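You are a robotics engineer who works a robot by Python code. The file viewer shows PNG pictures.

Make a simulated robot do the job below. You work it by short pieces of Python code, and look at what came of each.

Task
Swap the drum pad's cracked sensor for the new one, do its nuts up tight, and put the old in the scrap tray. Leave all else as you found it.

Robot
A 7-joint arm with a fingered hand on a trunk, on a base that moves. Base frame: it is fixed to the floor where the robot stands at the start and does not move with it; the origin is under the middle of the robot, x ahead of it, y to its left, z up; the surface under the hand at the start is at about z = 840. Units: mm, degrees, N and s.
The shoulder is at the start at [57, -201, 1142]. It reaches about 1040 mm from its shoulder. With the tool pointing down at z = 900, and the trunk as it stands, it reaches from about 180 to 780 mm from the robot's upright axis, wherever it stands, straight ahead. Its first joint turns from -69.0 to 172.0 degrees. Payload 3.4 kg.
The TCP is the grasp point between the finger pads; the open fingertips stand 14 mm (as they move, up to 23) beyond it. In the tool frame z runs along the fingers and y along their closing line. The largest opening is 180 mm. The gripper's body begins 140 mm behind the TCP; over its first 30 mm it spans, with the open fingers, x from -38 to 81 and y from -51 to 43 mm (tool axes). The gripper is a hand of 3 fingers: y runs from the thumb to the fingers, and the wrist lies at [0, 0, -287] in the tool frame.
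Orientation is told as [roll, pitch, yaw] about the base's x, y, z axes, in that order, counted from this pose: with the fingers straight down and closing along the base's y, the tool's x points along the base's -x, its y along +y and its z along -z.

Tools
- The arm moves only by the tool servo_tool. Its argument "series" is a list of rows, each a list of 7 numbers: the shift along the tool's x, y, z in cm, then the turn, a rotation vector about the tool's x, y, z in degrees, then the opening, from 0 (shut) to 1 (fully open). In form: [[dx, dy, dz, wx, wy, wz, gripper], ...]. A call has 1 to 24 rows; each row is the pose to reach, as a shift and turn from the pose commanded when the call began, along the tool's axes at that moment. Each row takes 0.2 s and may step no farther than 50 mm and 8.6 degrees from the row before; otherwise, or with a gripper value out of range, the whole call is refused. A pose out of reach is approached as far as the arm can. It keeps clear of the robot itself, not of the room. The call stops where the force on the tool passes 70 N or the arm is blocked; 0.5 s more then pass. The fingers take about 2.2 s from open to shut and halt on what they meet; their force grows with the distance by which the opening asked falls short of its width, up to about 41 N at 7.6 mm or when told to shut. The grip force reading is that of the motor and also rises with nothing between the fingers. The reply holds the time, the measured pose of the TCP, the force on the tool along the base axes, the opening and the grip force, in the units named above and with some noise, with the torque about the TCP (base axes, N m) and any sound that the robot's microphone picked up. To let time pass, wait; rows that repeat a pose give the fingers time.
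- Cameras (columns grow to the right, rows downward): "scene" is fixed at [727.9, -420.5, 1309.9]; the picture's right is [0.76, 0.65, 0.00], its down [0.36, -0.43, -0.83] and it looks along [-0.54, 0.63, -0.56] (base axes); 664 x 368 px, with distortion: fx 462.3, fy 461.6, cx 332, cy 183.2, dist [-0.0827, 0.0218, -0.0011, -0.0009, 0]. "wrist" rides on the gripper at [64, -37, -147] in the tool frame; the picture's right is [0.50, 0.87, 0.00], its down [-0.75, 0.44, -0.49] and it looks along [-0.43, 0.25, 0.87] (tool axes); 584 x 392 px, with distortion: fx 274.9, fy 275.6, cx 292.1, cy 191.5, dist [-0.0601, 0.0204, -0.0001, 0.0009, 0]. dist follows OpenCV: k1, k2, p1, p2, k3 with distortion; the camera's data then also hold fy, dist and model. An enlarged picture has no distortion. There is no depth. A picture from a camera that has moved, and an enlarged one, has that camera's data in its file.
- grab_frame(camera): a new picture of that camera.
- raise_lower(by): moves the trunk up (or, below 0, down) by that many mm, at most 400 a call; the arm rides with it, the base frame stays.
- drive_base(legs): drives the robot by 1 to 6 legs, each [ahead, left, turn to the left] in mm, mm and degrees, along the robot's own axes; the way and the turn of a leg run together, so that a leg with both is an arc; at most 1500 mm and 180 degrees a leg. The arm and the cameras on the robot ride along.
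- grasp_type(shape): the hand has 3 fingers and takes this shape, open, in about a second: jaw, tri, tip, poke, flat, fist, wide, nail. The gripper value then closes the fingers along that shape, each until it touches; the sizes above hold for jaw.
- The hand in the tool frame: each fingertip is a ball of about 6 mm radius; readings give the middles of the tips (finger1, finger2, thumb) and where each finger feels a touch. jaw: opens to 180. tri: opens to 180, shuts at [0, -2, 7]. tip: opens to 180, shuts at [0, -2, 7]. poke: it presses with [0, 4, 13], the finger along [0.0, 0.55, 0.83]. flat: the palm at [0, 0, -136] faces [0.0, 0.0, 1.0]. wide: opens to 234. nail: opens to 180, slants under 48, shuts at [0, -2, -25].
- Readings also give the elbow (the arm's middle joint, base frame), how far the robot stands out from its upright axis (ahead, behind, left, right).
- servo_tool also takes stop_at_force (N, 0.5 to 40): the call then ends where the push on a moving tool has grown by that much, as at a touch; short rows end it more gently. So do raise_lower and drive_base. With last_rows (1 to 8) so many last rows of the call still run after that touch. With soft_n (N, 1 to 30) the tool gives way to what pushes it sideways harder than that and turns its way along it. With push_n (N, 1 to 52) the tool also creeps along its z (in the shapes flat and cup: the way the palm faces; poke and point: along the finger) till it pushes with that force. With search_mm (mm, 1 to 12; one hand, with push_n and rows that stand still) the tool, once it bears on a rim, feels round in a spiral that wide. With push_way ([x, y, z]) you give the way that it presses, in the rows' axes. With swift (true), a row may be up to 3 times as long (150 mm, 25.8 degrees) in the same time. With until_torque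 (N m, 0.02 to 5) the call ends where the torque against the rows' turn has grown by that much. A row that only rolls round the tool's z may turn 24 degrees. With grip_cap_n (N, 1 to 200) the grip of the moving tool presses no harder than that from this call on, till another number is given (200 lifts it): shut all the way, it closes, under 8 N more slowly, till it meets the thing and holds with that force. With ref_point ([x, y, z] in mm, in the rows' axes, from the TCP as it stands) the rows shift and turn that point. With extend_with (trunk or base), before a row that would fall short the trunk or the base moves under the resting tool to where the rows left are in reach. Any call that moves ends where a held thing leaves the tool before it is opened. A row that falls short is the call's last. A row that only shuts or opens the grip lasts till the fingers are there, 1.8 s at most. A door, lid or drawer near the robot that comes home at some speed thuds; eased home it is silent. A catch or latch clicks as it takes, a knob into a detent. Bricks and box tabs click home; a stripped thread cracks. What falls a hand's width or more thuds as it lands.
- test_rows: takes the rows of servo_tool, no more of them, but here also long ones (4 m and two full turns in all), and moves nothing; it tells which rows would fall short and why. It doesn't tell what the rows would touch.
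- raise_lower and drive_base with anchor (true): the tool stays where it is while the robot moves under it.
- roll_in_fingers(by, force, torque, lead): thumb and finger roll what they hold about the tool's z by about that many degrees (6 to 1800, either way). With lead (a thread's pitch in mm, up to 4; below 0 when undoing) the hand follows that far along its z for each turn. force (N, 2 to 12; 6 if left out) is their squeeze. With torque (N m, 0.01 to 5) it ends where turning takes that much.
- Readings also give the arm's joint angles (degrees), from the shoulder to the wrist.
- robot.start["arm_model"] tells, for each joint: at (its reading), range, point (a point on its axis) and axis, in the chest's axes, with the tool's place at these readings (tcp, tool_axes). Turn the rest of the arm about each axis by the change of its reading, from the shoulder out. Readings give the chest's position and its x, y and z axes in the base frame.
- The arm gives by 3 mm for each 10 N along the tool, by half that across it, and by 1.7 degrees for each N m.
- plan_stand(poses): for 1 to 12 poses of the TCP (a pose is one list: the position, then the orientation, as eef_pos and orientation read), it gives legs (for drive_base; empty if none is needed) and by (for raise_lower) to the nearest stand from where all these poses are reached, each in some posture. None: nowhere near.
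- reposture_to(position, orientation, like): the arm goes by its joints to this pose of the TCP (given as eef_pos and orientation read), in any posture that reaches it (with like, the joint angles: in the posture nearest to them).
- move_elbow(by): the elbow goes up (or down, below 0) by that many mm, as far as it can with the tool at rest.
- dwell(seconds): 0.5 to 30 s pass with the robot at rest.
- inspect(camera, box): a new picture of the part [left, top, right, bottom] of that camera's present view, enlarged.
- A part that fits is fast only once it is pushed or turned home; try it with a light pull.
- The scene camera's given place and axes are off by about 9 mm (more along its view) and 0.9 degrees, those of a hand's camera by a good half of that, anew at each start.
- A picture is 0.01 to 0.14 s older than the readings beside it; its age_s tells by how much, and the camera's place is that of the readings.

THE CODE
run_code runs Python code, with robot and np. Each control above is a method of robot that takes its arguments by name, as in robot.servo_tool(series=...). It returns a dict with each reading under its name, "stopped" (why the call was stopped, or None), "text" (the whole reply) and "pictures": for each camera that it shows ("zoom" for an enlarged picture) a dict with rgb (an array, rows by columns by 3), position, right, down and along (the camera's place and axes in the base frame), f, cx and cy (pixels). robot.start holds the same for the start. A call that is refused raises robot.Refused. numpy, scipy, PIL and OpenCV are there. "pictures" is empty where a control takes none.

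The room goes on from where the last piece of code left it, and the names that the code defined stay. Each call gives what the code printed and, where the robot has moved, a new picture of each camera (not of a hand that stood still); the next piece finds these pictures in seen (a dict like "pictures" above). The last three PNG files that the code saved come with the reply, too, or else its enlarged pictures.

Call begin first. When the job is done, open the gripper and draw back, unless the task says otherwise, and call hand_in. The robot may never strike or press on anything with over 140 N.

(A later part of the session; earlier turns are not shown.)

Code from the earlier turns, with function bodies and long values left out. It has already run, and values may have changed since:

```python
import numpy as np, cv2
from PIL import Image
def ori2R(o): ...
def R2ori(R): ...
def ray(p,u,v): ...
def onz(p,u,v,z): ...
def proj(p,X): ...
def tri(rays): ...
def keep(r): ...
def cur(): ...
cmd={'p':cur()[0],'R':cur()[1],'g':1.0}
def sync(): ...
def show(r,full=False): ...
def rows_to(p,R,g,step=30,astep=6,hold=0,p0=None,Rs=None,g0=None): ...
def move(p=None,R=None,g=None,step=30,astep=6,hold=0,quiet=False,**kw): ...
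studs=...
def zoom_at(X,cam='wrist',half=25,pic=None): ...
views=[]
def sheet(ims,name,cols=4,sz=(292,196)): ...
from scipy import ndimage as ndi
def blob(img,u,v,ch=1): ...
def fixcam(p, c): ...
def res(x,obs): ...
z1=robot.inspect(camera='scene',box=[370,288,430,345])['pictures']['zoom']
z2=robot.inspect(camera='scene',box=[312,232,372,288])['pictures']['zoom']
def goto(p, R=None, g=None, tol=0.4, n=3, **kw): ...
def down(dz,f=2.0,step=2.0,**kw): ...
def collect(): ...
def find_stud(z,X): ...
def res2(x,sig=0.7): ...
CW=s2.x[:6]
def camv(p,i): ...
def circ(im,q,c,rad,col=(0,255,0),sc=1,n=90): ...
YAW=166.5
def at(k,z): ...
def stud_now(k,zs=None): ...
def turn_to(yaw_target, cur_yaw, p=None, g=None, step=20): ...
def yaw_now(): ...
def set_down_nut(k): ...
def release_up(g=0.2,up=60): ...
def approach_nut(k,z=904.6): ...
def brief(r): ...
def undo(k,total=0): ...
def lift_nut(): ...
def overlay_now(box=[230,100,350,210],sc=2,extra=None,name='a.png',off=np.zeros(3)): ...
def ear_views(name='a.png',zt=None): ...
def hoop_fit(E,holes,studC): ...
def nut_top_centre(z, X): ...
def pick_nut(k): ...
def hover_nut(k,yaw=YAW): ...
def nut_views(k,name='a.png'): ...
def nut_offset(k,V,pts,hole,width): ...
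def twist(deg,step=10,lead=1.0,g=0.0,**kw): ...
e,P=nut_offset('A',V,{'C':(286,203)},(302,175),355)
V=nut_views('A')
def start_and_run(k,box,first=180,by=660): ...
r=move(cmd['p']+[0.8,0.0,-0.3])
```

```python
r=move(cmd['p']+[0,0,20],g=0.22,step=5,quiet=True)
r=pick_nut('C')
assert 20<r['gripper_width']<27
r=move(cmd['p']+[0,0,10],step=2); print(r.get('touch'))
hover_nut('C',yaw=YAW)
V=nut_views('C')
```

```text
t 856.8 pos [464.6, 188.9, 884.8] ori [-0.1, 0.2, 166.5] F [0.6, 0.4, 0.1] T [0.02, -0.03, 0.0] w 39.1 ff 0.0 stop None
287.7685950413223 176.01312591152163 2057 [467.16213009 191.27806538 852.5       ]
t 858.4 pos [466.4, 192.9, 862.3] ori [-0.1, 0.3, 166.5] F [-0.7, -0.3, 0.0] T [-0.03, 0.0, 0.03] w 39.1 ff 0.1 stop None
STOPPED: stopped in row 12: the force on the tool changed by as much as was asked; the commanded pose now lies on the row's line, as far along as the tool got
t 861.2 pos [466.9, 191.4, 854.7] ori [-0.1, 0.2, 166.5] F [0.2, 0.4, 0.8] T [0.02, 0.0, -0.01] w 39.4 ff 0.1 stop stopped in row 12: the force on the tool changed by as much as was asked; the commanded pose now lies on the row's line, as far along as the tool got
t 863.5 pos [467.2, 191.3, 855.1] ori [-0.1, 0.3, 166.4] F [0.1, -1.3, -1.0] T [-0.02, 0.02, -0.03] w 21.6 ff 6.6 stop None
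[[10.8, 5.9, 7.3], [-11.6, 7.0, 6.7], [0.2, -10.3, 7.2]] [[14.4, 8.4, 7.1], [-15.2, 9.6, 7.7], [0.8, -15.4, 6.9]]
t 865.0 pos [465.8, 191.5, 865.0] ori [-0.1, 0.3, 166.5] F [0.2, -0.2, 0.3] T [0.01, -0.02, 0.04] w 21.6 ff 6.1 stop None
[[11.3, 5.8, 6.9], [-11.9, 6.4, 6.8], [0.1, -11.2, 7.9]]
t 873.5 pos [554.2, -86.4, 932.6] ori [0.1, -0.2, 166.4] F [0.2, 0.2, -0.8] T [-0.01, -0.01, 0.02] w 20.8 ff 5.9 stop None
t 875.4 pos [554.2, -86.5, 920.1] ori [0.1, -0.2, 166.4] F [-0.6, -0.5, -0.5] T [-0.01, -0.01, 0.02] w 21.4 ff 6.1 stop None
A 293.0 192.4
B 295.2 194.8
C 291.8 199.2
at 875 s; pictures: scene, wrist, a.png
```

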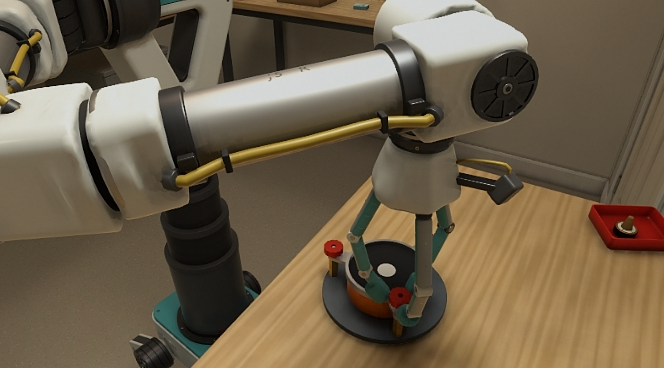

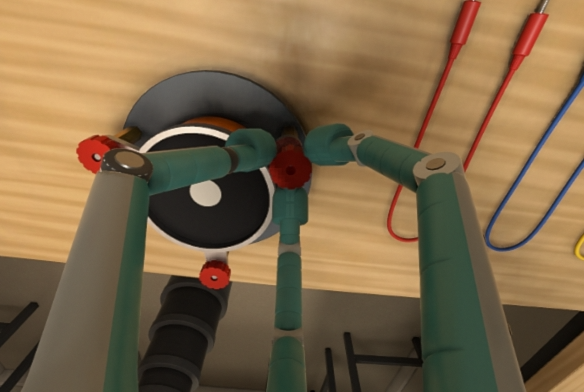

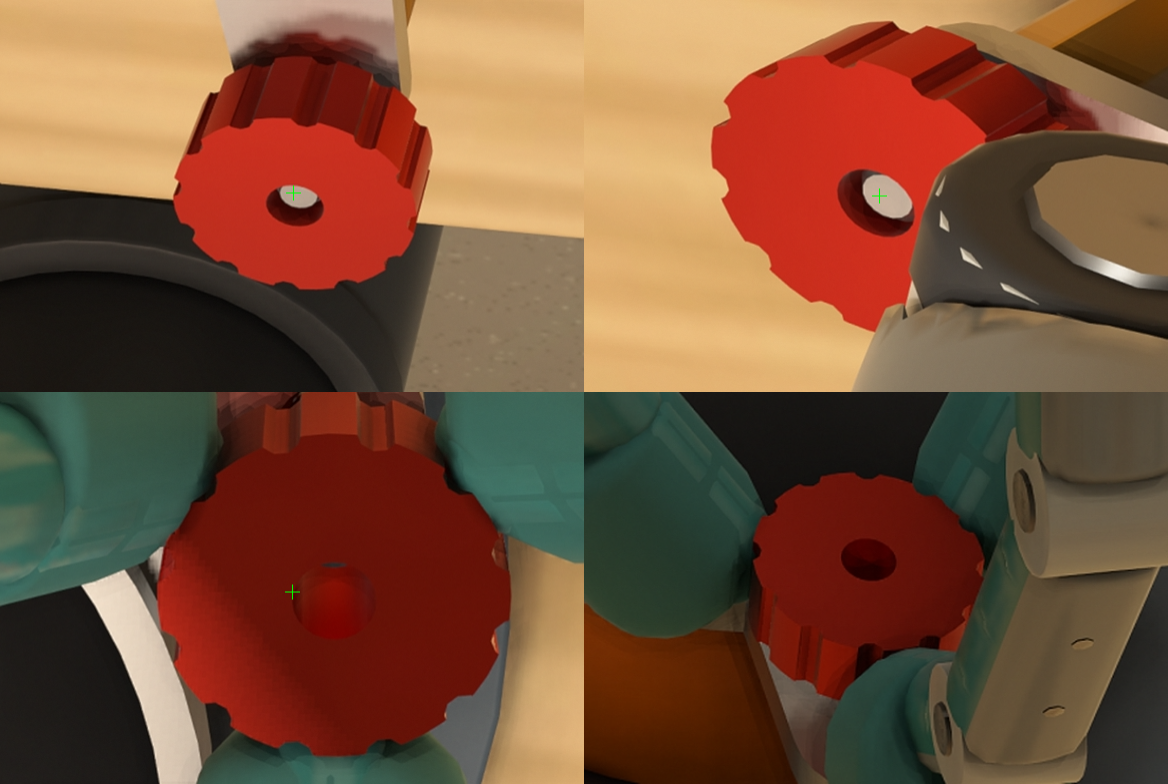

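```python
e,P=nut_offset('C',V,{'A':(298,195),'B':(304,194)},(334,208),353)
sync()
r=move(cmd['p']+[e[0],e[1],-1.0],step=0.7,stop_at_force=2.5)
V=nut_views('C')
```

```text
cam off [-0.23  0.67 -0.18] res [ 0.1  -0.07 -0.12 -0.11  0.09  0.12] nut top [553.83 -89.09 915.62] rel TCP [-0.15 -3.27 -4.29] need [1.36 1.46]
t 876.4 pos [554.9, -88.5, 918.4] ori [0.1, -0.2, 166.4] F [0.0, 0.4, 0.4] T [0.03, -0.03, 0.0] w 21.7 ff 5.7 stop None
A 294.9 193.3
B 294.7 194.4
C 291.9 197.4
at 876 s; pictures: scene, wrist, a.png
```

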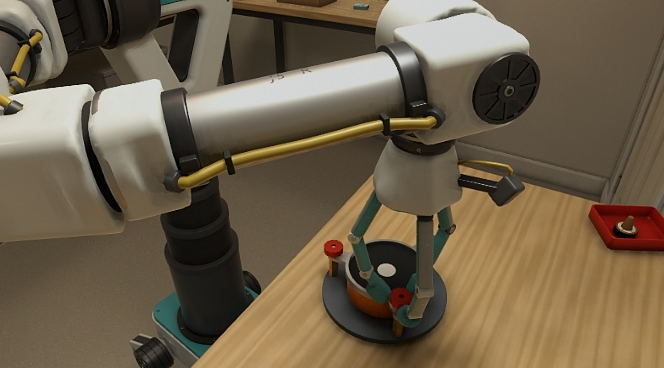

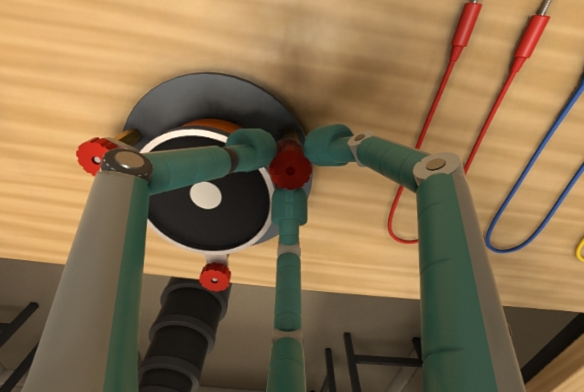

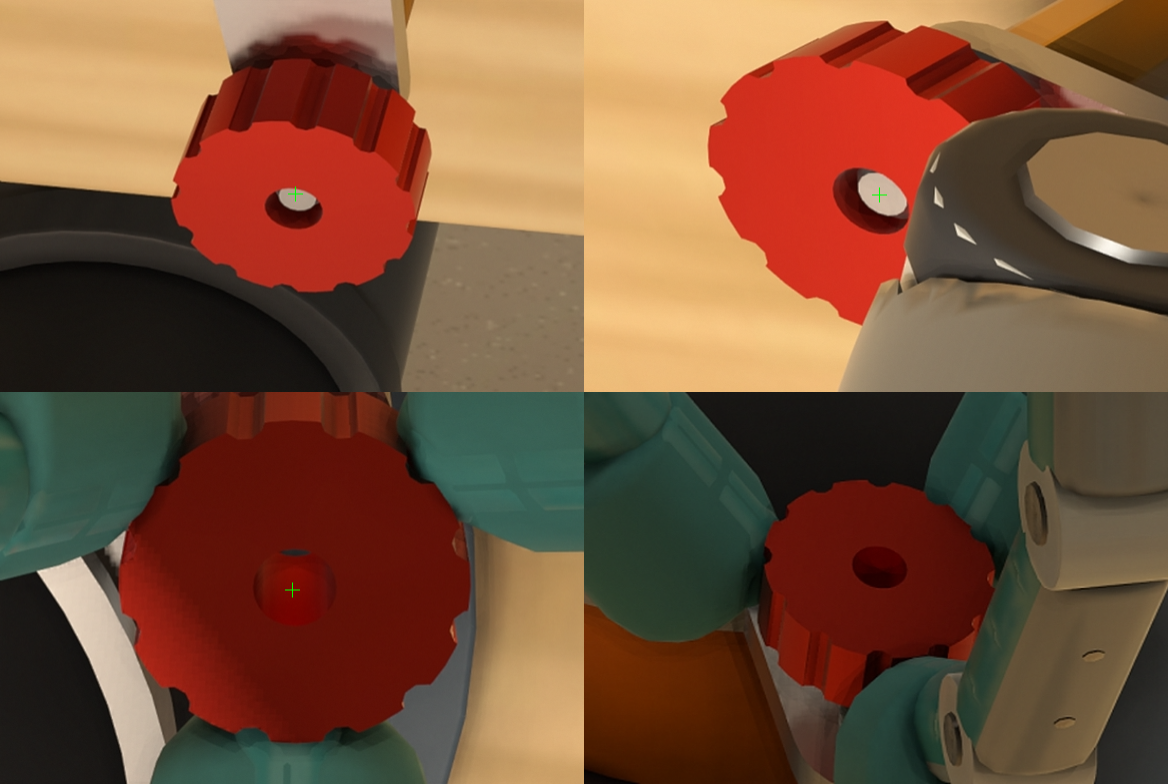

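```python
e,P=nut_offset('C',V,{'A':(297,198),'B':(298,192)},(294,195),352)
r=move(cmd['p']+[e[0]*0.7,e[1]*0.7,-2],step=0.7,stop_at_force=3)
if not r['stopped']: r=down(10.5,f=3,step=0.6)
r=keep(robot.dwell(seconds=0.6)); print(r['eef_pos'],r['mean force'])
V=nut_views('C')
```

```text
cam off [-0.47  0.48 -0.66] res [ 0.15 -0.1  -0.18 -0.15  0.11  0.17] nut top [554.91 -88.04 914.77] rel TCP [ 0.48 -0.02 -2.98] need [0.28 0.41]
t 877.4 pos [555.8, -86.1, 916.4] ori [0.1, -0.2, 166.4] F [0.4, -0.4, -1.1] T [0.0, 0.02, -0.04] w 21.3 ff 6.2 stop None
t 881.4 pos [555.7, -87.2, 905.9] ori [0.1, -0.2, 166.4] F [1.0, 1.2, -0.5] T [0.02, -0.06, -0.01] w 21.2 ff 5.7 stop None
[555.8, -87.2, 905.9] [1.05, 0.79, -0.01]
A 296.8 192.3
B 293.4 200.6
C 290.6 196.6
at 882 s; pictures: scene, wrist, a.png
```

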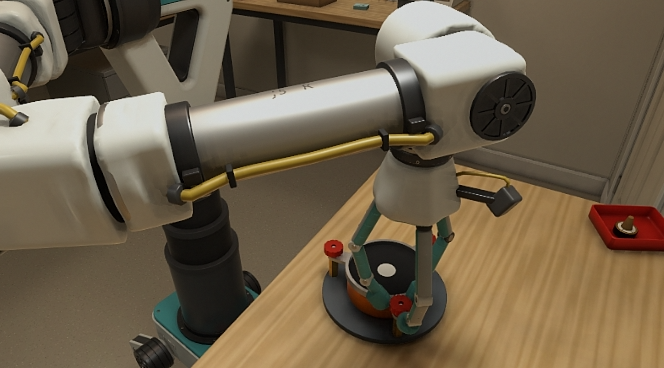

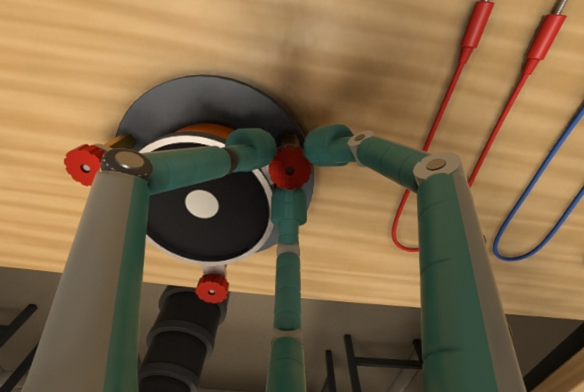

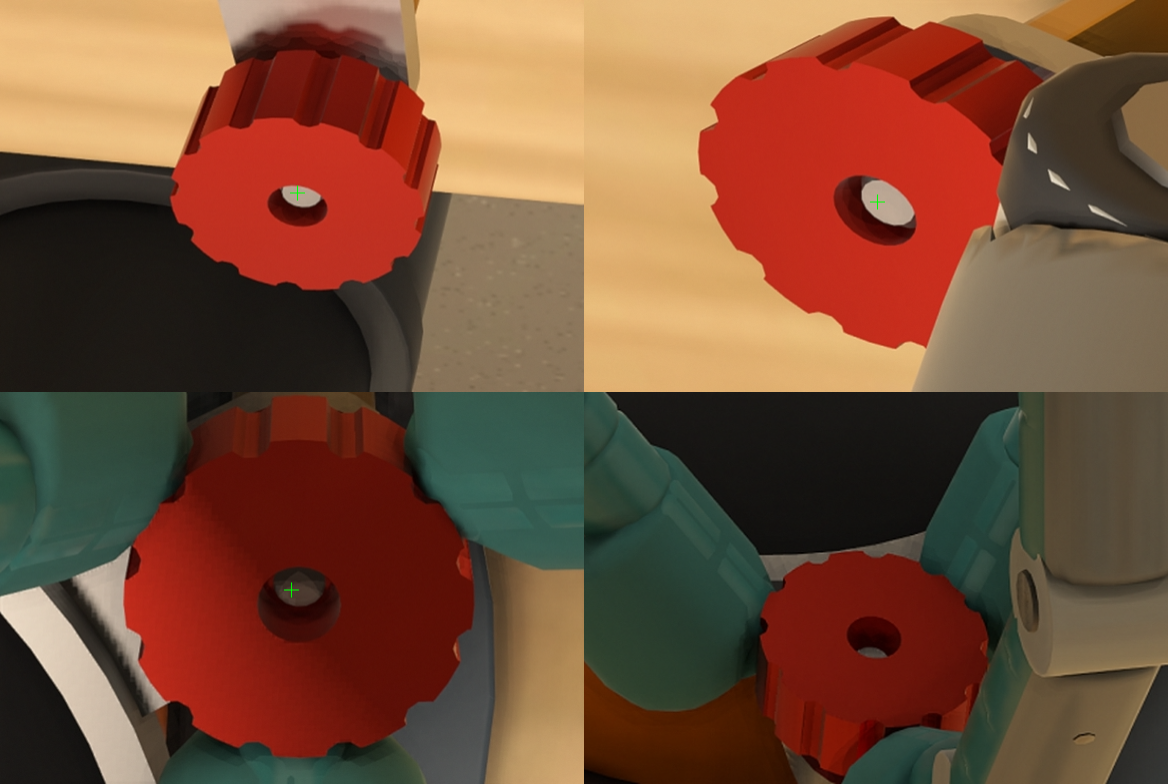

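```python
r=down(1.5,f=2.5,step=0.5)
start_and_run('C',[375,285,427,325],first=120,by=720)
```

```text
t 882.9 pos [555.9, -87.1, 905.4] ori [0.1, -0.2, 166.4] F [-1.1, 1.2, 2.4] T [-0.01, 0.04, -0.04] w 21.2 ff 6.0 stop None
turned 120.0 t 886.0 pos [556.1, -88.3, 905.2] ori [-0.1, 0.3, 46.4] F [-1.0, -1.5, 1.5] T [-0.03, 0.01, 0.03] w 21.4 ff 5.9 stop None
t 891.3 pos [556.3, -85.2, 907.6] ori [-0.1, 0.0, 166.4] F [0.0, -0.3, -1.2] T [-0.03, 0.0, 0.0] w 34.9 ff 0.0 stop None
941.3 [555.0, -89.0, 905.9] [0.0, 0.4, 166.5] [1.1, -0.5, 0.0] 31.2 ['fingers rolled: 720.0', 'strokes: 6'] None
at 941 s; pictures: scene, wrist, 646_zoom.png, 654_zoom.png, 655_zoom.png
```

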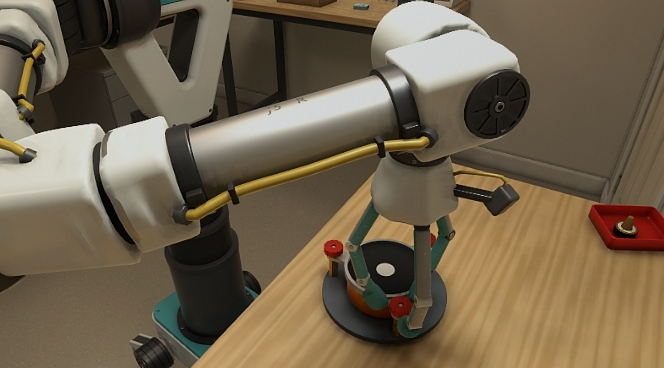

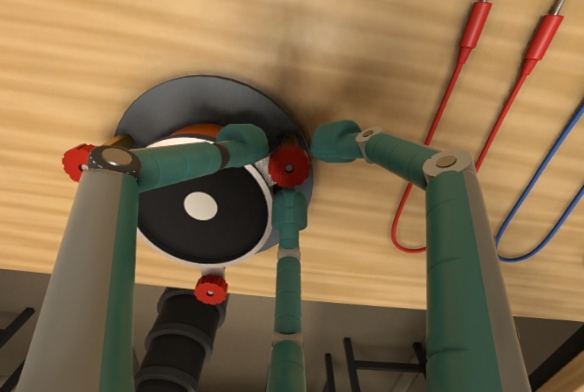

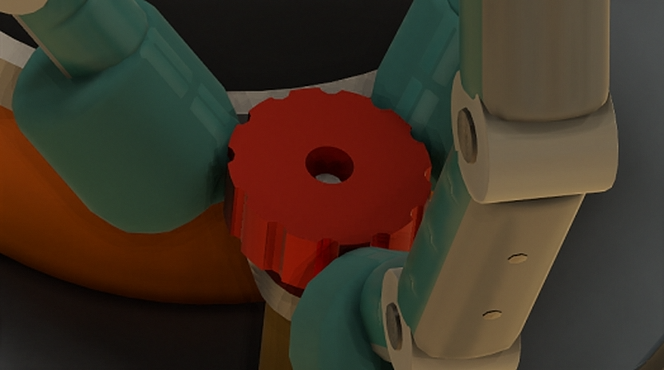

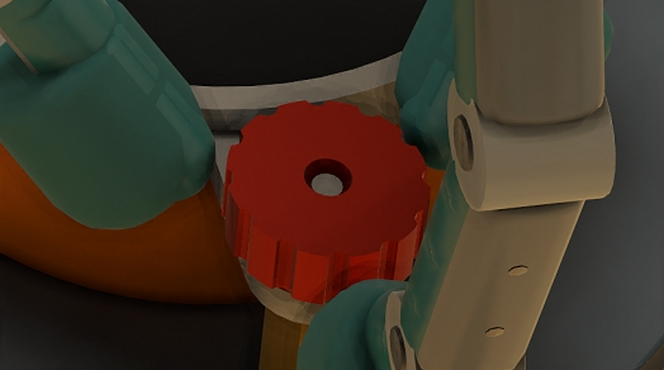

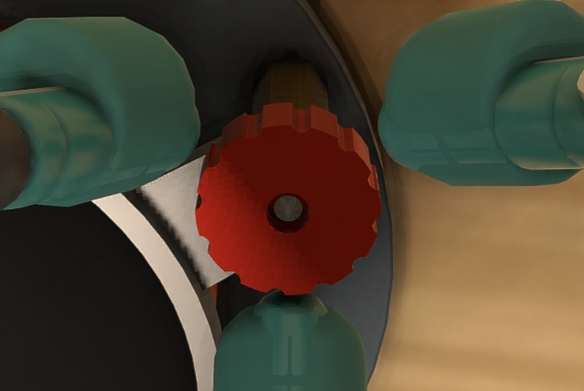

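```python
def torque(n=4):
    T=[];F=[]
    for i in range(n):
        r=keep(robot.dwell(seconds=0.5)); T.append(r['ft_torque']); F.append(r['mean force'])
    return np.mean(T,0),np.mean(F,0)
def step_turn(d,lead=1.0):
    n=int(np.ceil(abs(d)/10))
    rows=[[0,0,float(lead*d*(i+1)/n/3600),0,0,float(d*(i+1)/n),0.0] for i in range(n)]
    r=keep(robot.servo_tool(series=rows,until_torque=0.15)); cmd['g']=0.0; sync(); return r
cmd['g']=0.19
turn_to(316,yaw_now())
goto(at('C',905.3),[0,0,316],n=1)
r=move(g=0.0,hold=4,grip_cap_n=12); print(r['text'])
zref=robot.inspect(camera='wrist',box=[255,140,325,195])['pictures']['zoom']
y0=yaw_now()
for i in range(20):
    r=step_turn(15)
    T,F=torque(2); print(round(y0-yaw_now(),1),T.round(3),F.round(1),r['eef_pos'],r['stopped'])
    if abs(T[2])>0.06 or r['stopped']: break
z=robot.inspect(camera='wrist',box=[255,140,325,195])
```

```text
t 945.0 pos [555.2, -87.2, 907.0] ori [0.3, 0.0, -44.2] F [3.3, -1.6, 2.0] T [0.04, 0.01, -0.03] w 34.0 ff 0.1 stop None
t 946.6 pos [553.1, -86.5, 904.2] ori [0.2, 0.0, -44.1] F [0.2, 0.0, -0.7] T [-0.01, -0.01, -0.01] w 22.7 ff 8.6 stop None
time: 946.6
eef_pos: [553.1, -86.5, 904.2]
orientation: [0.2, 0.0, -44.1]
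ft_force: [0.2, 0.0, -0.7]
mean force: [0.24, -0.24, 0.55]
ft_torque: [-0.01, -0.01, -0.01]
gripper_width: 22.7
finger_force: 8.6
shape: tip
fingertips: [[12.9, 7.2, 7.3], [-14.9, 9.3, 7.3], [-0.1, -16.8, 6.3]]
touch: [[9.0, 5.6, 6.6], [-12.0, 6.9, 7.2], [-0.2, -13.3, 7.7]]
joint angles: [88.7, 35.5, -79.3, 91.5, -95.0, 97.2, -170.1]
elbow: [379.6, -394.7, 1154.3]
joints allow a turn about the tool's z of: [340.0, 0.0]
trunk travel left (down, up): [-289.0, 253.0]
robot x, y, heading: [-2.7, -1.4, 0.6]
stands out: [657.0, 256.0, 238.0, 481.0]
chest position: [28.3, -4.7, 1182.8]
chest axes: [[0.9963, 0.0115, -0.0854], [-0.0112, 0.9999, 0.0036], [0.0854, -0.0027, 0.9963]]
14.7 [-0.015 -0.005 -0.01 ] [-0.8  0.7 -0.1] [552.6, -85.2, 905.8] None
30.1 [ 0.015 -0.025 -0.01 ] [ 0.9  1.7 -0.1] [552.9, -85.3, 906.0] None
45.1 [-0.02  -0.02   0.005] [1.8 2.8 0.1] [555.0, -86.7, 906.7] None
60.1 [ 0.    -0.025  0.04 ] [2.4 1.2 0.2] [553.9, -86.4, 906.2] None
75.3 [ 0.015 -0.005  0.01 ] [ 3.4  0.1 -0.3] [554.2, -85.9, 906.1] None
90.2 [-0.005 -0.005  0.045] [3.3 0.2 0.1] [554.3, -86.1, 906.3] None
105.2 [-0.01  -0.035  0.02 ] [ 3.9  1.1 -0.1] [555.3, -86.5, 906.5] None
120.2 [ 0.02 -0.02  0.03] [ 3.2  1.  -0.1] [555.5, -86.9, 906.4] None
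135.1 [ 0.   -0.04  0.03] [ 4.4 -0.7  0.2] [555.5, -87.5, 906.5] None
150.1 [-0.005 -0.045  0.015] [ 4.8 -1.1  0.2] [555.4, -87.9, 906.4] None
165.2 [ 0.025 -0.045  0.02 ] [ 4.3 -1.  -0.3] [554.0, -88.8, 904.8] None
180.3 [ 0.01  -0.035  0.01 ] [ 2.8 -1.9 -1.2] [554.0, -89.0, 905.1] None
195.1 [-0.025 -0.04   0.03 ] [ 2.2 -2.3 -0. ] [553.9, -89.0, 904.7] None
210.2 [ 0.02  -0.035  0.04 ] [ 2.6 -2.5 -0.1] [553.7, -89.1, 904.8] None
225.2 [ 0.005 -0.02   0.01 ] [ 2.2 -2.2 -0.1] [555.1, -88.7, 904.2] None
240.3 [-0.03  -0.005  0.025] [ 0.9 -2.8  0. ] [555.0, -88.6, 903.8] None
254.8 [-0.065 -0.015  0.035] [-0.9 -2.4  0.1] [555.0, -88.4, 903.7] None
270.0 [-0.05 -0.02  0.07] [ 0.9 -1.8  0.2] [553.8, -87.6, 904.8] None
at 983 s; pictures: scene, wrist, 661_zoom.png, 716_zoom.png
```

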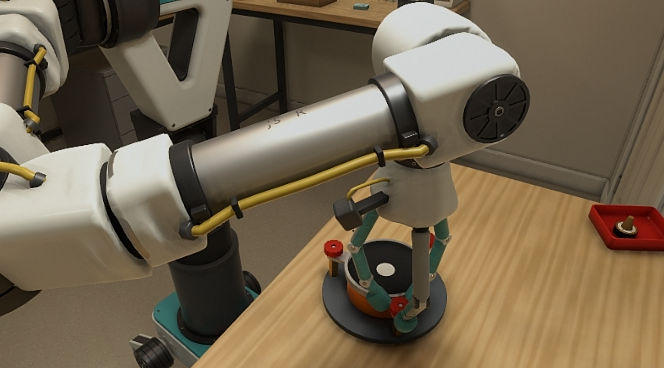

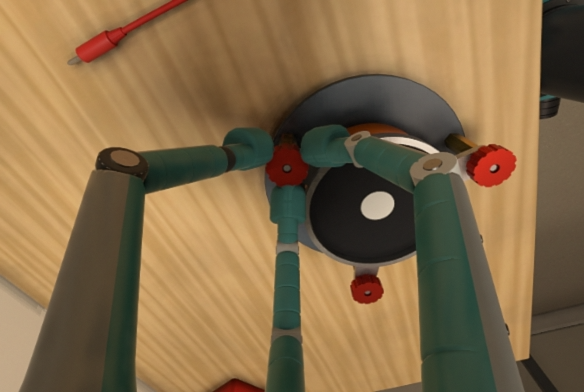

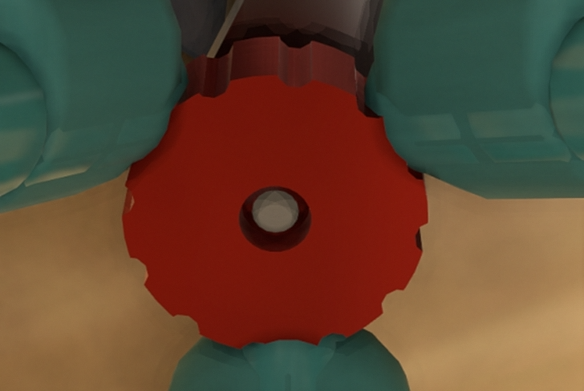

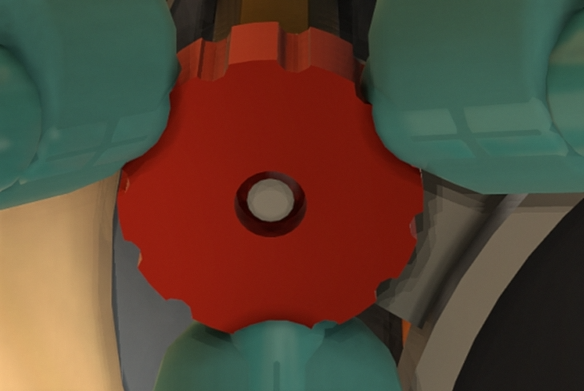

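```python
def regrip(k,z=904.0,cap=16):
    r=move(g=0.19,hold=2,quiet=True)
    r=move(cmd['p']+[0,0,2],quiet=True)
    turn_to(YAW+20,yaw_now())
    goto(at(k,z),[0,0,YAW+20],n=1)
    r=move(g=0.0,hold=5,grip_cap_n=6,quiet=True)
    r=move(g=0.0,hold=3,grip_cap_n=cap); print(r.get('touch'),r.get('mean force'))
def knurl_phase(z=None):
    # phase of the 12 notches on the nut's top, in the base frame (deg mod 30)
    z=z or robot.inspect(camera='wrist',box=[255,140,325,195])['pictures']['zoom']
    return z
regrip('C')
ims=[robot.inspect(camera='wrist',box=[255,140,325,195])['pictures']['zoom']['rgb']]
y0=yaw_now()
for i in range(12):
    r=step_turn(4)
    T,F=torque(3); print(round(y0-yaw_now(),1),T.round(3),F.round(1),r['eef_pos'],r['gripper_width'],r['stopped'],[l for l in r['text'].split('\n') if 'sound' in l or 'heard' in l])
    ims.append(robot.inspect(camera='wrist',box=[255,140,325,195])['pictures']['zoom']['rgb'])
    if abs(T[2])>0.2 or r['stopped']: break
sheet(ims,'a.png')
```

```text
t 989.3 pos [555.8, -87.4, 904.6] ori [-0.1, 0.3, -173.7] F [0.9, -0.1, -0.5] T [0.01, 0.0, 0.05] w 33.5 ff 0.1 stop None
t 992.4 pos [555.9, -87.6, 902.9] ori [-0.1, 0.3, -173.7] F [1.2, 1.1, 0.6] T [-0.01, -0.03, -0.01] w 23.1 ff 16.4 stop None
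[[10.9, 6.1, 5.9], [-12.4, 7.0, 7.1], [-1.2, -11.9, 5.5]] [0.76, 1.25, -0.19]
3.4 [0.    0.023 0.017] [-1.5  1.4 -0.1] [555.9, -87.5, 903.0] 23.1 None []
7.5 [0.003 0.007 0.043] [-2.   0.5 -0.1] [555.9, -87.9, 903.1] 23.1 None []
11.2 [ 0.01  -0.013  0.097] [-1.5  0.2  0.2] [556.1, -87.9, 903.2] 22.9 None []
15.2 [0.    0.023 0.067] [-1.4  0.6 -0. ] [556.2, -88.0, 902.9] 23.0 None []
19.6 [0.007 0.    0.083] [-1.7  0.6  0.1] [556.1, -88.4, 902.8] 22.7 None []
23.3 [ 0.007 -0.003  0.087] [-1.9  0.7  0. ] [556.5, -88.9, 903.3] 22.7 None []
27.4 [0.033 0.013 0.077] [-1.7  0.8  0.2] [556.5, -88.8, 903.4] 23.1 None []
31.2 [-0.01   0.013  0.097] [-3.2  0.2 -0. ] [556.7, -88.7, 903.3] 23.1 None []
35.3 [0.02  0.023 0.133] [-2.6  0.8  0.3] [556.6, -88.7, 903.4] 22.0 None []
39.3 [ 0.013 -0.003  0.117] [-1.9  0.7  0.3] [556.6, -88.5, 903.4] 22.1 None []
43.4 [-0.01   0.02   0.127] [-1.9  0.5  0.4] [556.6, -88.6, 903.3] 22.2 None []
47.5 [ 0.04  -0.013  0.127] [-1.7  0.5  0.2] [556.6, -88.6, 903.3] 22.2 None []
at 1019 s; pictures: scene, wrist, a.png
```

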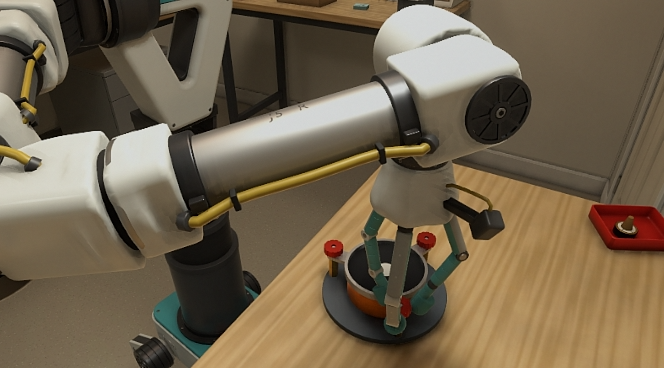

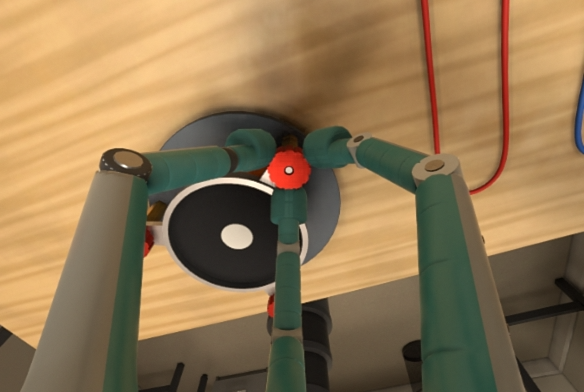

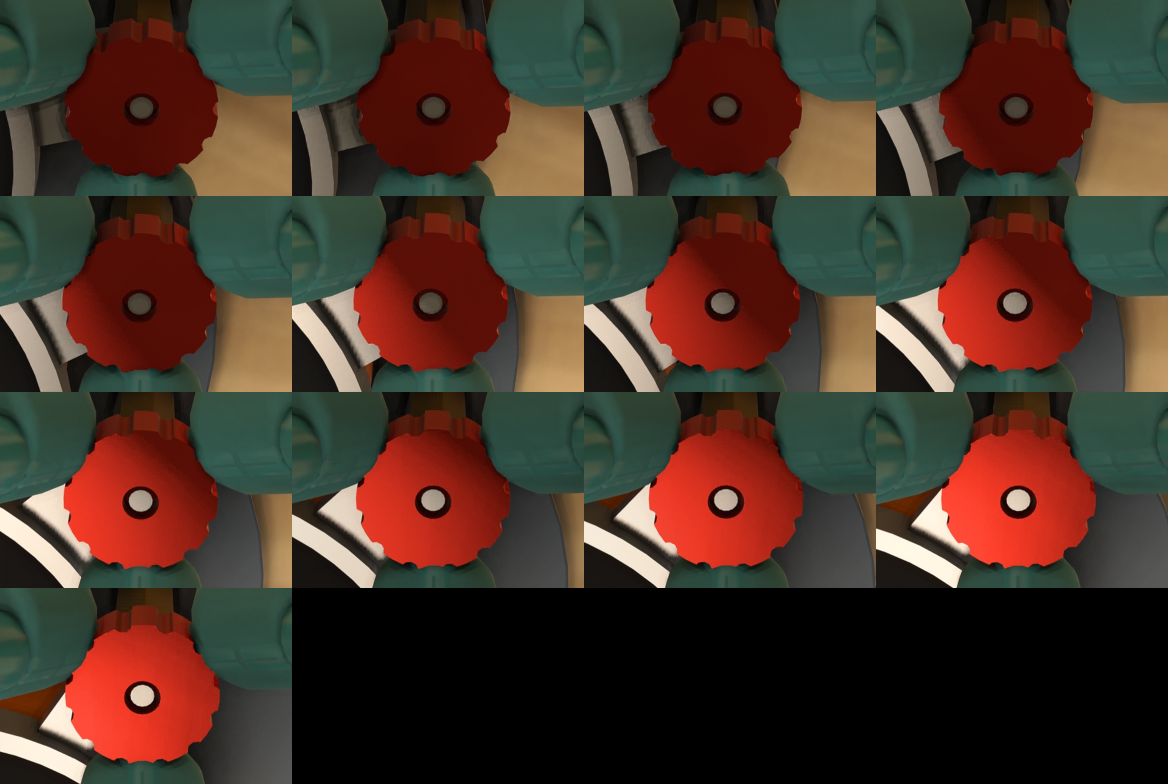

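```python
def rectify(q,img,c,zt=900.3,half=16,res=0.1):
    g=np.arange(-half,half,res); X,Y=np.meshgrid(g,-g)
    P=np.stack([c[0]+X.ravel(),c[1]+Y.ravel(),np.full(X.size,zt)],1)
    uv=proj(q,P).reshape(X.shape+(2,)).astype(np.float32)
    return cv2.remap(img,uv[...,0],uv[...,1],cv2.INTER_LINEAR)
def phase(z,k,ret=False):
    q=fixcam(z,CW)
    a,b,n=find_stud2(z,studs[k])
    c=onz(q,a,b,899.2)
    R_=rectify(q,z['rgb'],c).astype(float)
    th=np.radians(np.arange(0,360,1.0))
    def ring(r): 
        x=(160+r*10*np.cos(th)).astype(np.float32)[None]; y=(160-r*10*np.sin(th)).astype(np.float32)[None]
        return cv2.remap(R_.astype(np.float32),x,y,cv2.INTER_LINEAR)[0]
    inner=ring(11.0); outer=(ring(12.3)+ring(12.5))/2
    d=np.linalg.norm(outer-inner,axis=1)/(np.linalg.norm(inner,axis=1)+10)
    d=np.clip(d,0,0.35)
    ok=inner[:,0]>1.6*inner[:,1]
    s=np.sum((d-d[ok].mean())*ok*np.exp(12j*th))
    ph=(np.degrees(np.angle(s))/12)%30
    return (ph,abs(s),R_.astype(np.uint8)) if ret else round(ph,1)
def find_stud2(z,X):
    im=z['rgb']; u,w=proj(fixcam(z,CW),X)[0]
    g=cv2.GaussianBlur(im[:,:,2].astype(float)+im[:,:,1]-0.5*im[:,:,0],(0,0),4)
    yy,xx=np.mgrid[:im.shape[0],:im.shape[1]]
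    g[(xx-u)**2+(yy-w)**2>50**2]=-999
    w,u=np.unravel_index(np.argmax(g),g.shape)
    return blob(im,u,w)
for k in 'ABC': print(k,'orig',[phase(v['z'][k],k) for v in views[:6]])
def wz(): return robot.inspect(camera='wrist',box=[252,138,328,198])['pictures']['zoom']
z=wz(); ph,a,R1=phase(z,'C',True); print(ph,a)
_,_,R2=phase(views[2]['z']['C'],'C',True)
Image.fromarray(np.hstack([R1,R2])).save('a.png')
```

```text
A orig [np.float64(22.3), np.float64(22.3), np.float64(22.3), np.float64(22.3), np.float64(22.4), np.float64(22.2)]
B orig [np.float64(22.2), np.float64(22.3), np.float64(22.3), np.float64(22.3), np.float64(22.8), np.float64(22.2)]
C orig [np.float64(22.3), np.float64(22.3), np.float64(22.5), np.float64(22.3), np.float64(22.3), np.float64(22.1)]
2.4435416962908794 24.005564033888493
at 1019 s; pictures: a.png
```

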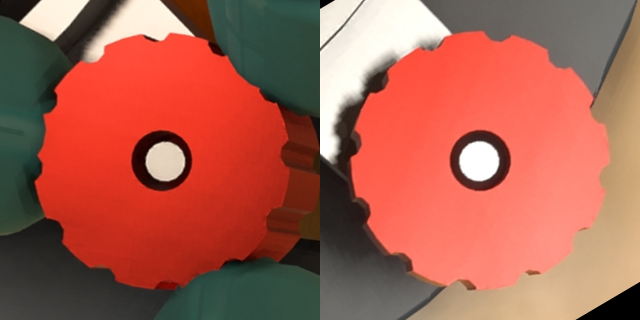

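```python
def tighten_log(k,n,step=5,tmax=0.25):
    ph0=phase(wz(),k); y0=yaw_now(); tot=0
    for i in range(n):
        r=step_turn(step)
        snd=[l for l in r['text'].split('\n') if 'sound' in l or 'heard' in l]
        T,F=torque(3); ph=phase(wz(),k)
        d=(ph0-ph+10)%30-10; tot+=d; ph0=ph
        print('hand',round(y0-yaw_now(),1),'nut',round(tot,1),'ph',ph,'T',T.round(3),F.round(1),r['eef_pos'][2],r['gripper_width'],r['stopped'],snd)
        if abs(T[2])>tmax or r['stopped'] or snd: break
    return T[2]
r=move(g=0.0,hold=2,grip_cap_n=24)
tighten_log('C',12)
Image.fromarray(wz()['rgb']).save('a.png')
```

```text
t 1020.6 pos [556.7, -88.4, 903.1] ori [0.1, 0.2, 138.8] F [-2.1, 2.0, 0.4] T [0.0, 0.0, 0.14] w 22.3 ff 23.8 stop None
hand 4.9 nut 4.5 ph 28.0 T [0.02  0.013 0.12 ] [-1.6  1.6  0.4] 903.1 22.3 None []
hand 10.1 nut 8.5 ph 24.0 T [-0.023  0.003  0.15 ] [-1.7  0.7  0.1] 903.1 22.6 None []
hand 14.7 nut 13.6 ph 18.9 T [-0.017  0.02   0.16 ] [-1.7  0.7 -0.1] 903.3 22.7 None []
hand 19.5 nut 17.5 ph 15.0 T [-0.013  0.033  0.173] [-2.2  0.3  0.1] 903.4 22.4 None []
hand 24.7 nut 22.9 ph 9.6 T [-0.013  0.017  0.21 ] [-2.3  0.8  0.2] 903.4 22.4 None []
hand 30.0 nut 27.6 ph 4.9 T [0.    0.    0.187] [-1.7  0.4 -0.1] 903.4 22.5 None []
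hand 34.8 nut 31.6 ph 0.9 T [-0.013  0.007  0.22 ] [-1.9  0.5 -0.1] 903.4 22.6 None []
hand 39.5 nut 35.5 ph 27.0 T [-0.003 -0.007  0.243] [-1.7  0.4  0.1] 903.2 22.4 None []
hand 44.7 nut 39.6 ph 22.9 T [-0.03   0.007  0.267] [-1.9 -2.2  0.5] 903.1 22.4 None []
at 1042 s; pictures: scene, wrist, a.png
```

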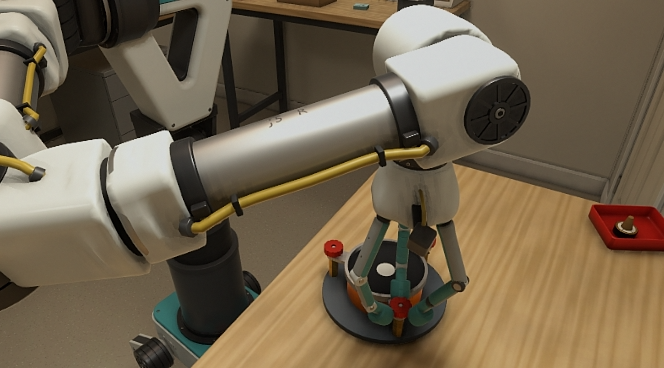

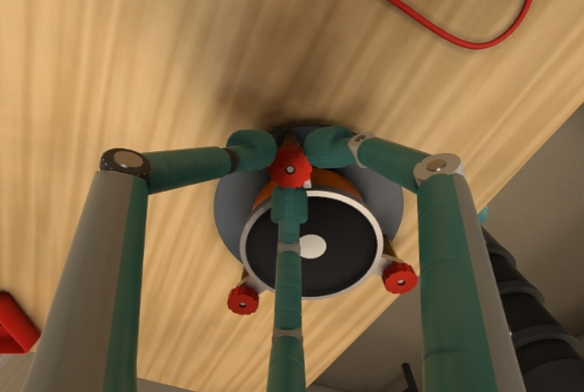

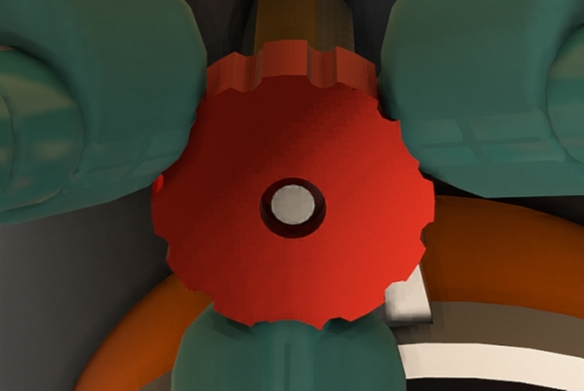

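```python
r=move(g=0.2,hold=2,quiet=True)
r=move(cmd['p']+[0,0,45],step=8)
r=move([520,39,955],[0,0,150],g=0.22)
zc=robot.inspect(camera='scene',box=[370,288,430,345])['pictures']['zoom']
def crop(z,c,h=90,s=3): return cv2.resize(z['rgb'][c[1]-h+20:c[1]+h+20,c[0]-h:c[0]+h],None,fx=s,fy=s,interpolation=cv2.INTER_CUBIC)
a=crop(z1,(333,110));b=crop(zc,(333,110))
d=np.stack([a[:,:,0],b[:,:,0],b[:,:,0]],2)
Image.fromarray(np.hstack([a,b,d])).save('a.png')
def shift(z0,zz,box):
    A=cv2.GaussianBlur(z0['rgb'].astype(np.float32),(0,0),1); B=cv2.GaussianBlur(zz['rgb'].astype(np.float32),(0,0),1)
    def red(I): return np.clip((I[:,:,0]-I[:,:,1])/(I.sum(2)+10),0,1).astype(np.float32)
    A=red(A);B=red(B); x0,y0,x1,y1=box
    W=np.array([[1,0,x0],[0,1,y0]],np.float32)
    cc,W=cv2.findTransformECC(A[y0:y1,x0:x1],B,W,cv2.MOTION_TRANSLATION,(3,200,1e-6),None,1)
    return cc,W[0,2]-x0,W[1,2]-y0
print(shift(z1,zc,(270,45,400,85)), shift(z1,zc,(275,180,390,205)))
```

```text
t 1045.9 pos [554.8, -88.5, 947.5] ori [-0.4, 0.1, 93.8] F [0.3, -0.6, -0.1] T [0.04, 0.0, -0.01] w 36.2 ff 0.1 stop None
t 1048.3 pos [521.6, 39.2, 955.2] ori [0.3, 0.1, 149.5] F [0.0, -0.4, -0.1] T [0.03, 0.03, 0.02] w 40.1 ff 0.1 stop None
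(0.9895241515605409, np.float32(-0.6930847), np.float32(-0.07287216)) (0.9944607278325359, np.float32(0.3894348), np.float32(0.45846558))
at 1048 s; pictures: scene, wrist, a.png
```

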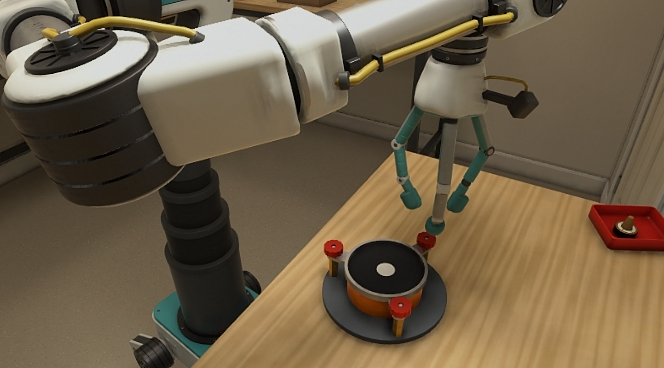

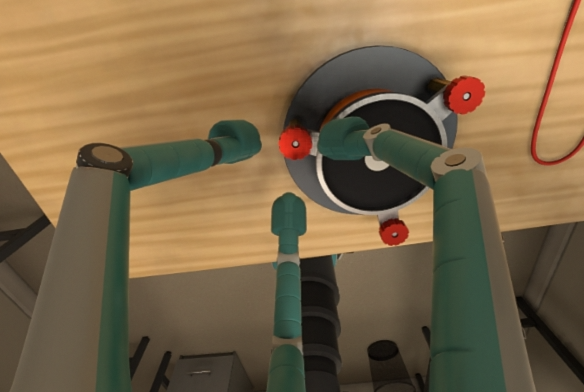

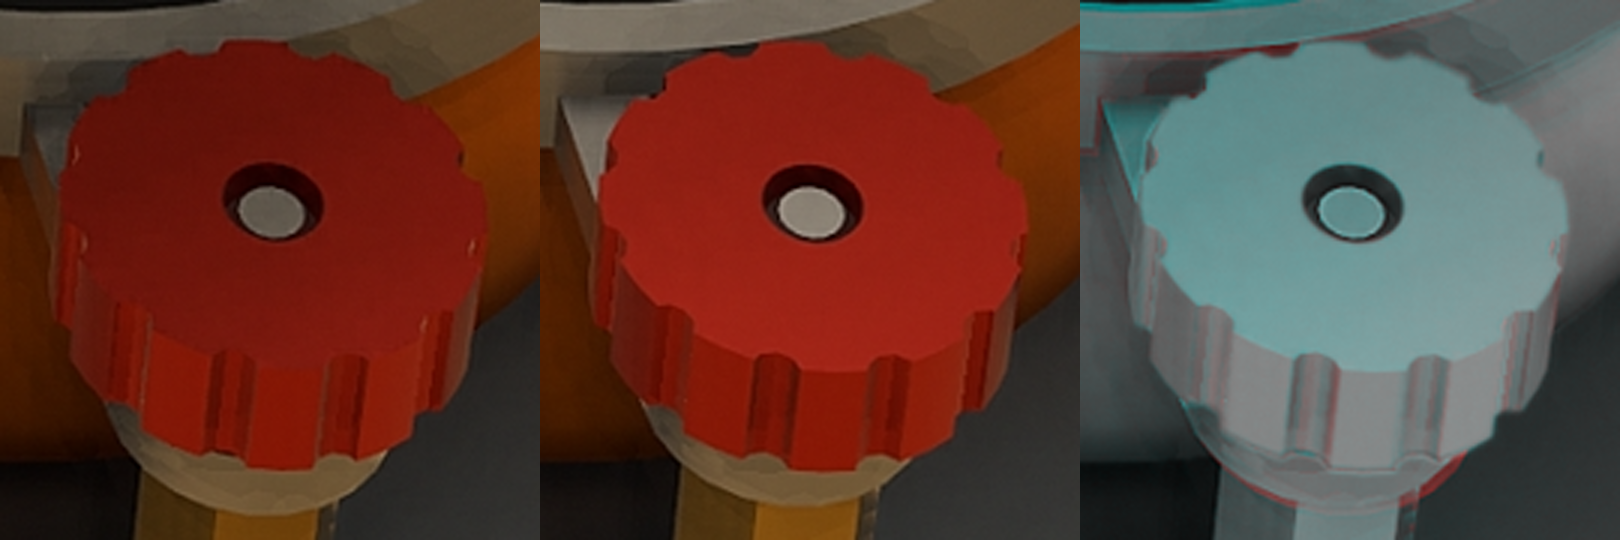

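```python
def hole_vs_tip(z,c):
    I=cv2.resize(z['rgb'][c[1]-30:c[1]+30,c[0]-30:c[0]+30].astype(np.float32),None,fx=8,fy=8,interpolation=cv2.INTER_CUBIC)
    R_=I[:,:,0]; G=I[:,:,1]
    th=np.radians(np.arange(0,360,4.)); rr=np.arange(0,200,0.5)
    gm=G>0.5*(G[240,240]+np.median(G)); lab,n=ndi.label(gm); m=lab==lab[240,240]
    yy,xx=np.nonzero(m); tip=np.array([xx.mean(),yy.mean()])
    pts=[]
    for t in th:
        if 0.6<t<2.5: continue
        x=tip[0]+rr*np.cos(t); y=tip[1]-25+rr*np.sin(t)
        pr=ndi.map_coordinates(R_-G,[y,x],order=1)
        top=np.median(pr[-50:]); lo=np.min(pr[(rr>85)&(rr<150)]); lv=top-0.4*(top-max(lo,0))
        i=np.max(np.nonzero(pr<lv)[0]); pts.append([x[i],y[i]])
    pts=np.array(pts,np.float32); e=cv2.fitEllipse(pts)
    return (np.array(e[0])/8).round(2),(tip/8).round(2),np.round(np.array(e[1])/8,2)
print(hole_vs_tip(z1,(333,110)))
for i in range(3):
    zc=robot.inspect(camera='scene',box=[370,288,430,345])['pictures']['zoom']
    print(hole_vs_tip(zc,(333,110)))
za=robot.inspect(camera='scene',box=[312,232,372,288])['pictures']['zoom']
print('A',hole_vs_tip(z2,(276,97)),hole_vs_tip(za,(276,97)))
p1=np.array([[*studs['C'][:2],900.3],[*studs['C'][:2],899.3]]); print(np.diff(proj(zc,p1),axis=0))
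p1=np.array([[*studs['A'][:2],900.3],[*studs['A'][:2],899.3]]); print(np.diff(proj(za,p1),axis=0))
```

```text
(array([30.96, 27.23]), array([30.53, 30.74]), array([25.62, 34.17]))
(array([30.77, 27.73]), array([30.45, 30.81]), array([25.71, 34.23]))
(array([30.79, 27.75]), array([30.46, 30.82]), array([25.72, 34.19]))
(array([30.78, 27.76]), array([30.45, 30.82]), array([25.75, 34.2 ]))
A (array([30.4 , 26.62]), array([30.43, 30.1 ]), array([21.55, 29.91])) (array([30.49, 24.38]), array([30.49, 29.24]), array([20.78, 30.41]))
[[-0.4800294   3.74630462]]
[[-0.03683999  3.71410487]]
at 1048 s; pictures: 843_zoom.png, 844_zoom.png, 845_zoom.png
```

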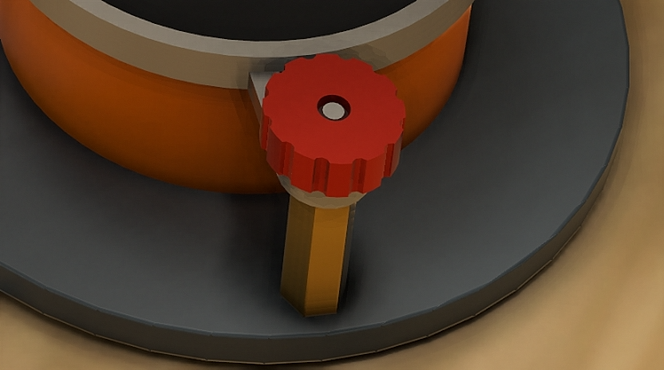

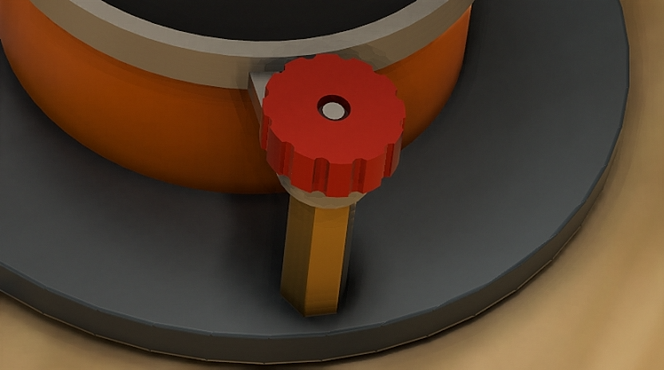

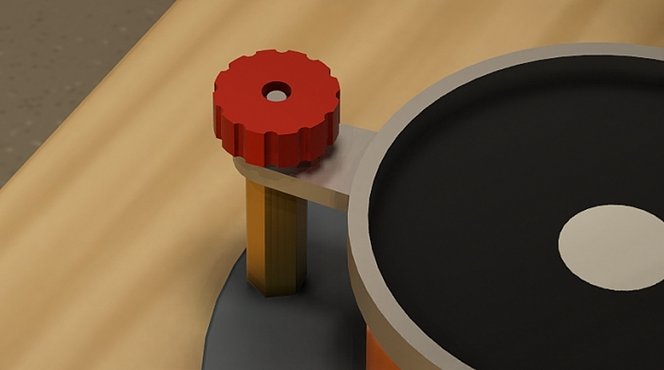

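```python
def run_to_seat(k):
    cmd['g']=0.22
    goto(at(k,950),[0,0,YAW],g=0.22,n=0)
    turn_to(290,yaw_now())
    goto(at(k,925),[0,0,290],n=1)
    r=down(925-904.8,f=4,step=2)
    r=move(g=0.0,hold=5,grip_cap_n=6,quiet=True)
    r=move(g=0.0,hold=2,grip_cap_n=10); print(r.get('touch'),r.get('mean force'))
    y0=yaw_now()
    for i,d in enumerate([60,60,60,30,20,20]):
        r=step_turn(d)
        T,F=torque(3); print(round(y0-yaw_now(),1),T.round(3),F.round(1),r['eef_pos'],r['stopped'])
        if abs(T[2])>0.06 or r['stopped']: break
run_to_seat('B')
regrip('B',cap=24)
t=tighten_log('B',12,step=7,tmax=0.2)
Image.fromarray(wz()['rgb']).save('a.png')
```

```text
t 1049.4 pos [520.8, 37.0, 949.7] ori [0.2, 0.3, 166.0] F [0.5, -0.3, -0.8] T [0.03, -0.01, 0.0] w 40.1 ff 0.0 stop None
t 1052.7 pos [519.6, 33.2, 925.1] ori [0.2, 0.1, -70.0] F [-0.4, -0.5, 0.3] T [-0.04, 0.01, 0.0] w 40.1 ff 0.0 stop None
t 1055.3 pos [519.9, 33.8, 904.9] ori [0.2, 0.1, -70.0] F [-0.4, -0.5, -0.4] T [0.0, -0.01, -0.01] w 40.1 ff 0.1 stop None
t 1057.9 pos [519.0, 34.9, 904.0] ori [0.2, 0.1, -70.0] F [0.3, 0.1, 0.6] T [-0.02, 0.01, 0.0] w 23.1 ff 6.6 stop None
[[10.7, 8.3, 7.1], [-9.5, 6.0, 7.4], [-0.6, -13.3, 7.0]] [0.19, 0.06, 0.16]
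59.9 [-0.003  0.01  -0.003] [-2.1 -0.  -0. ] [518.8, 35.1, 903.7] None
120.0 [-0.02   0.053  0.047] [-4.   0.8  0.1] [518.3, 34.7, 904.2] None
180.2 [0.027 0.007 0.01 ] [-2.5  2.3  0.1] [518.8, 34.7, 904.2] None
210.1 [ 0.013 -0.007  0.017] [-0.2  2.   0.5] [519.5, 33.6, 904.7] None
229.9 [0.047 0.007 0.043] [-0.2  1.4  2.2] [519.4, 33.8, 904.1] None
250.3 [ 0.003 -0.017  0.057] [-0.2 -0.2  2.7] [519.1, 34.0, 903.9] None
t 1080.9 pos [519.1, 35.1, 903.3] ori [0.1, 0.1, -173.6] F [0.3, 1.2, 2.0] T [-0.03, -0.01, -0.01] w 35.3 ff 0.1 stop None
t 1084.1 pos [519.3, 33.7, 903.1] ori [0.1, 0.1, -173.5] F [0.0, -0.1, 0.1] T [0.0, -0.02, 0.03] w 18.4 ff 17.0 stop None
[[11.3, 5.4, 6.0], [-10.0, 7.0, 5.6], [0.6, -12.5, 5.5]] [-1.05, 0.34, -0.23]
hand 6.6 nut 5.9 ph 23.8 T [-0.01   0.003  0.09 ] [-1.6  1.1 -0.3] 903.0 18.6 None []
hand 13.8 nut 17.0 ph 12.7 T [-0.    0.    0.05] [2.  0.6 0.1] 902.7 18.6 None []
hand 20.7 nut 18.4 ph 11.3 T [-0.013  0.01   0.093] [-1.6 -0.2 -0. ] 902.8 18.3 None []
hand 27.6 nut 27.3 ph 2.4 T [-0.027  0.     0.103] [-1.1 -0.3  0.3] 902.9 18.1 None []
hand 34.6 nut 33.3 ph 26.4 T [-0.023 -0.007  0.113] [-1.7 -0.  -0.1] 902.8 18.1 None []
hand 41.6 nut 40.3 ph 19.4 T [-0.033  0.003  0.157] [-1.9  0.8  0.1] 902.9 18.0 None []
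hand 48.6 nut 46.8 ph 12.9 T [-0.027 -0.02   0.137] [ 1.6 -0.   0.2] 903.7 18.0 None []
hand 55.5 nut 54.2 ph 5.5 T [-0.02  -0.023  0.14 ] [ 1.1 -0.7  0.2] 903.8 18.4 None []
hand 62.6 nut 60.8 ph 28.9 T [-0.03  -0.003  0.163] [ 1.5 -0.1 -0. ] 903.0 18.5 None []
hand 69.6 nut 67.1 ph 22.6 T [-0.007  0.003  0.177] [1.6 0.3 0.2] 902.9 18.1 None []
hand 76.5 nut 72.8 ph 16.9 T [-0.023 -0.007  0.207] [ 1.4 -0.6 -0.1] 902.9 18.5 None []
at 1110 s; pictures: scene, wrist, a.png
```

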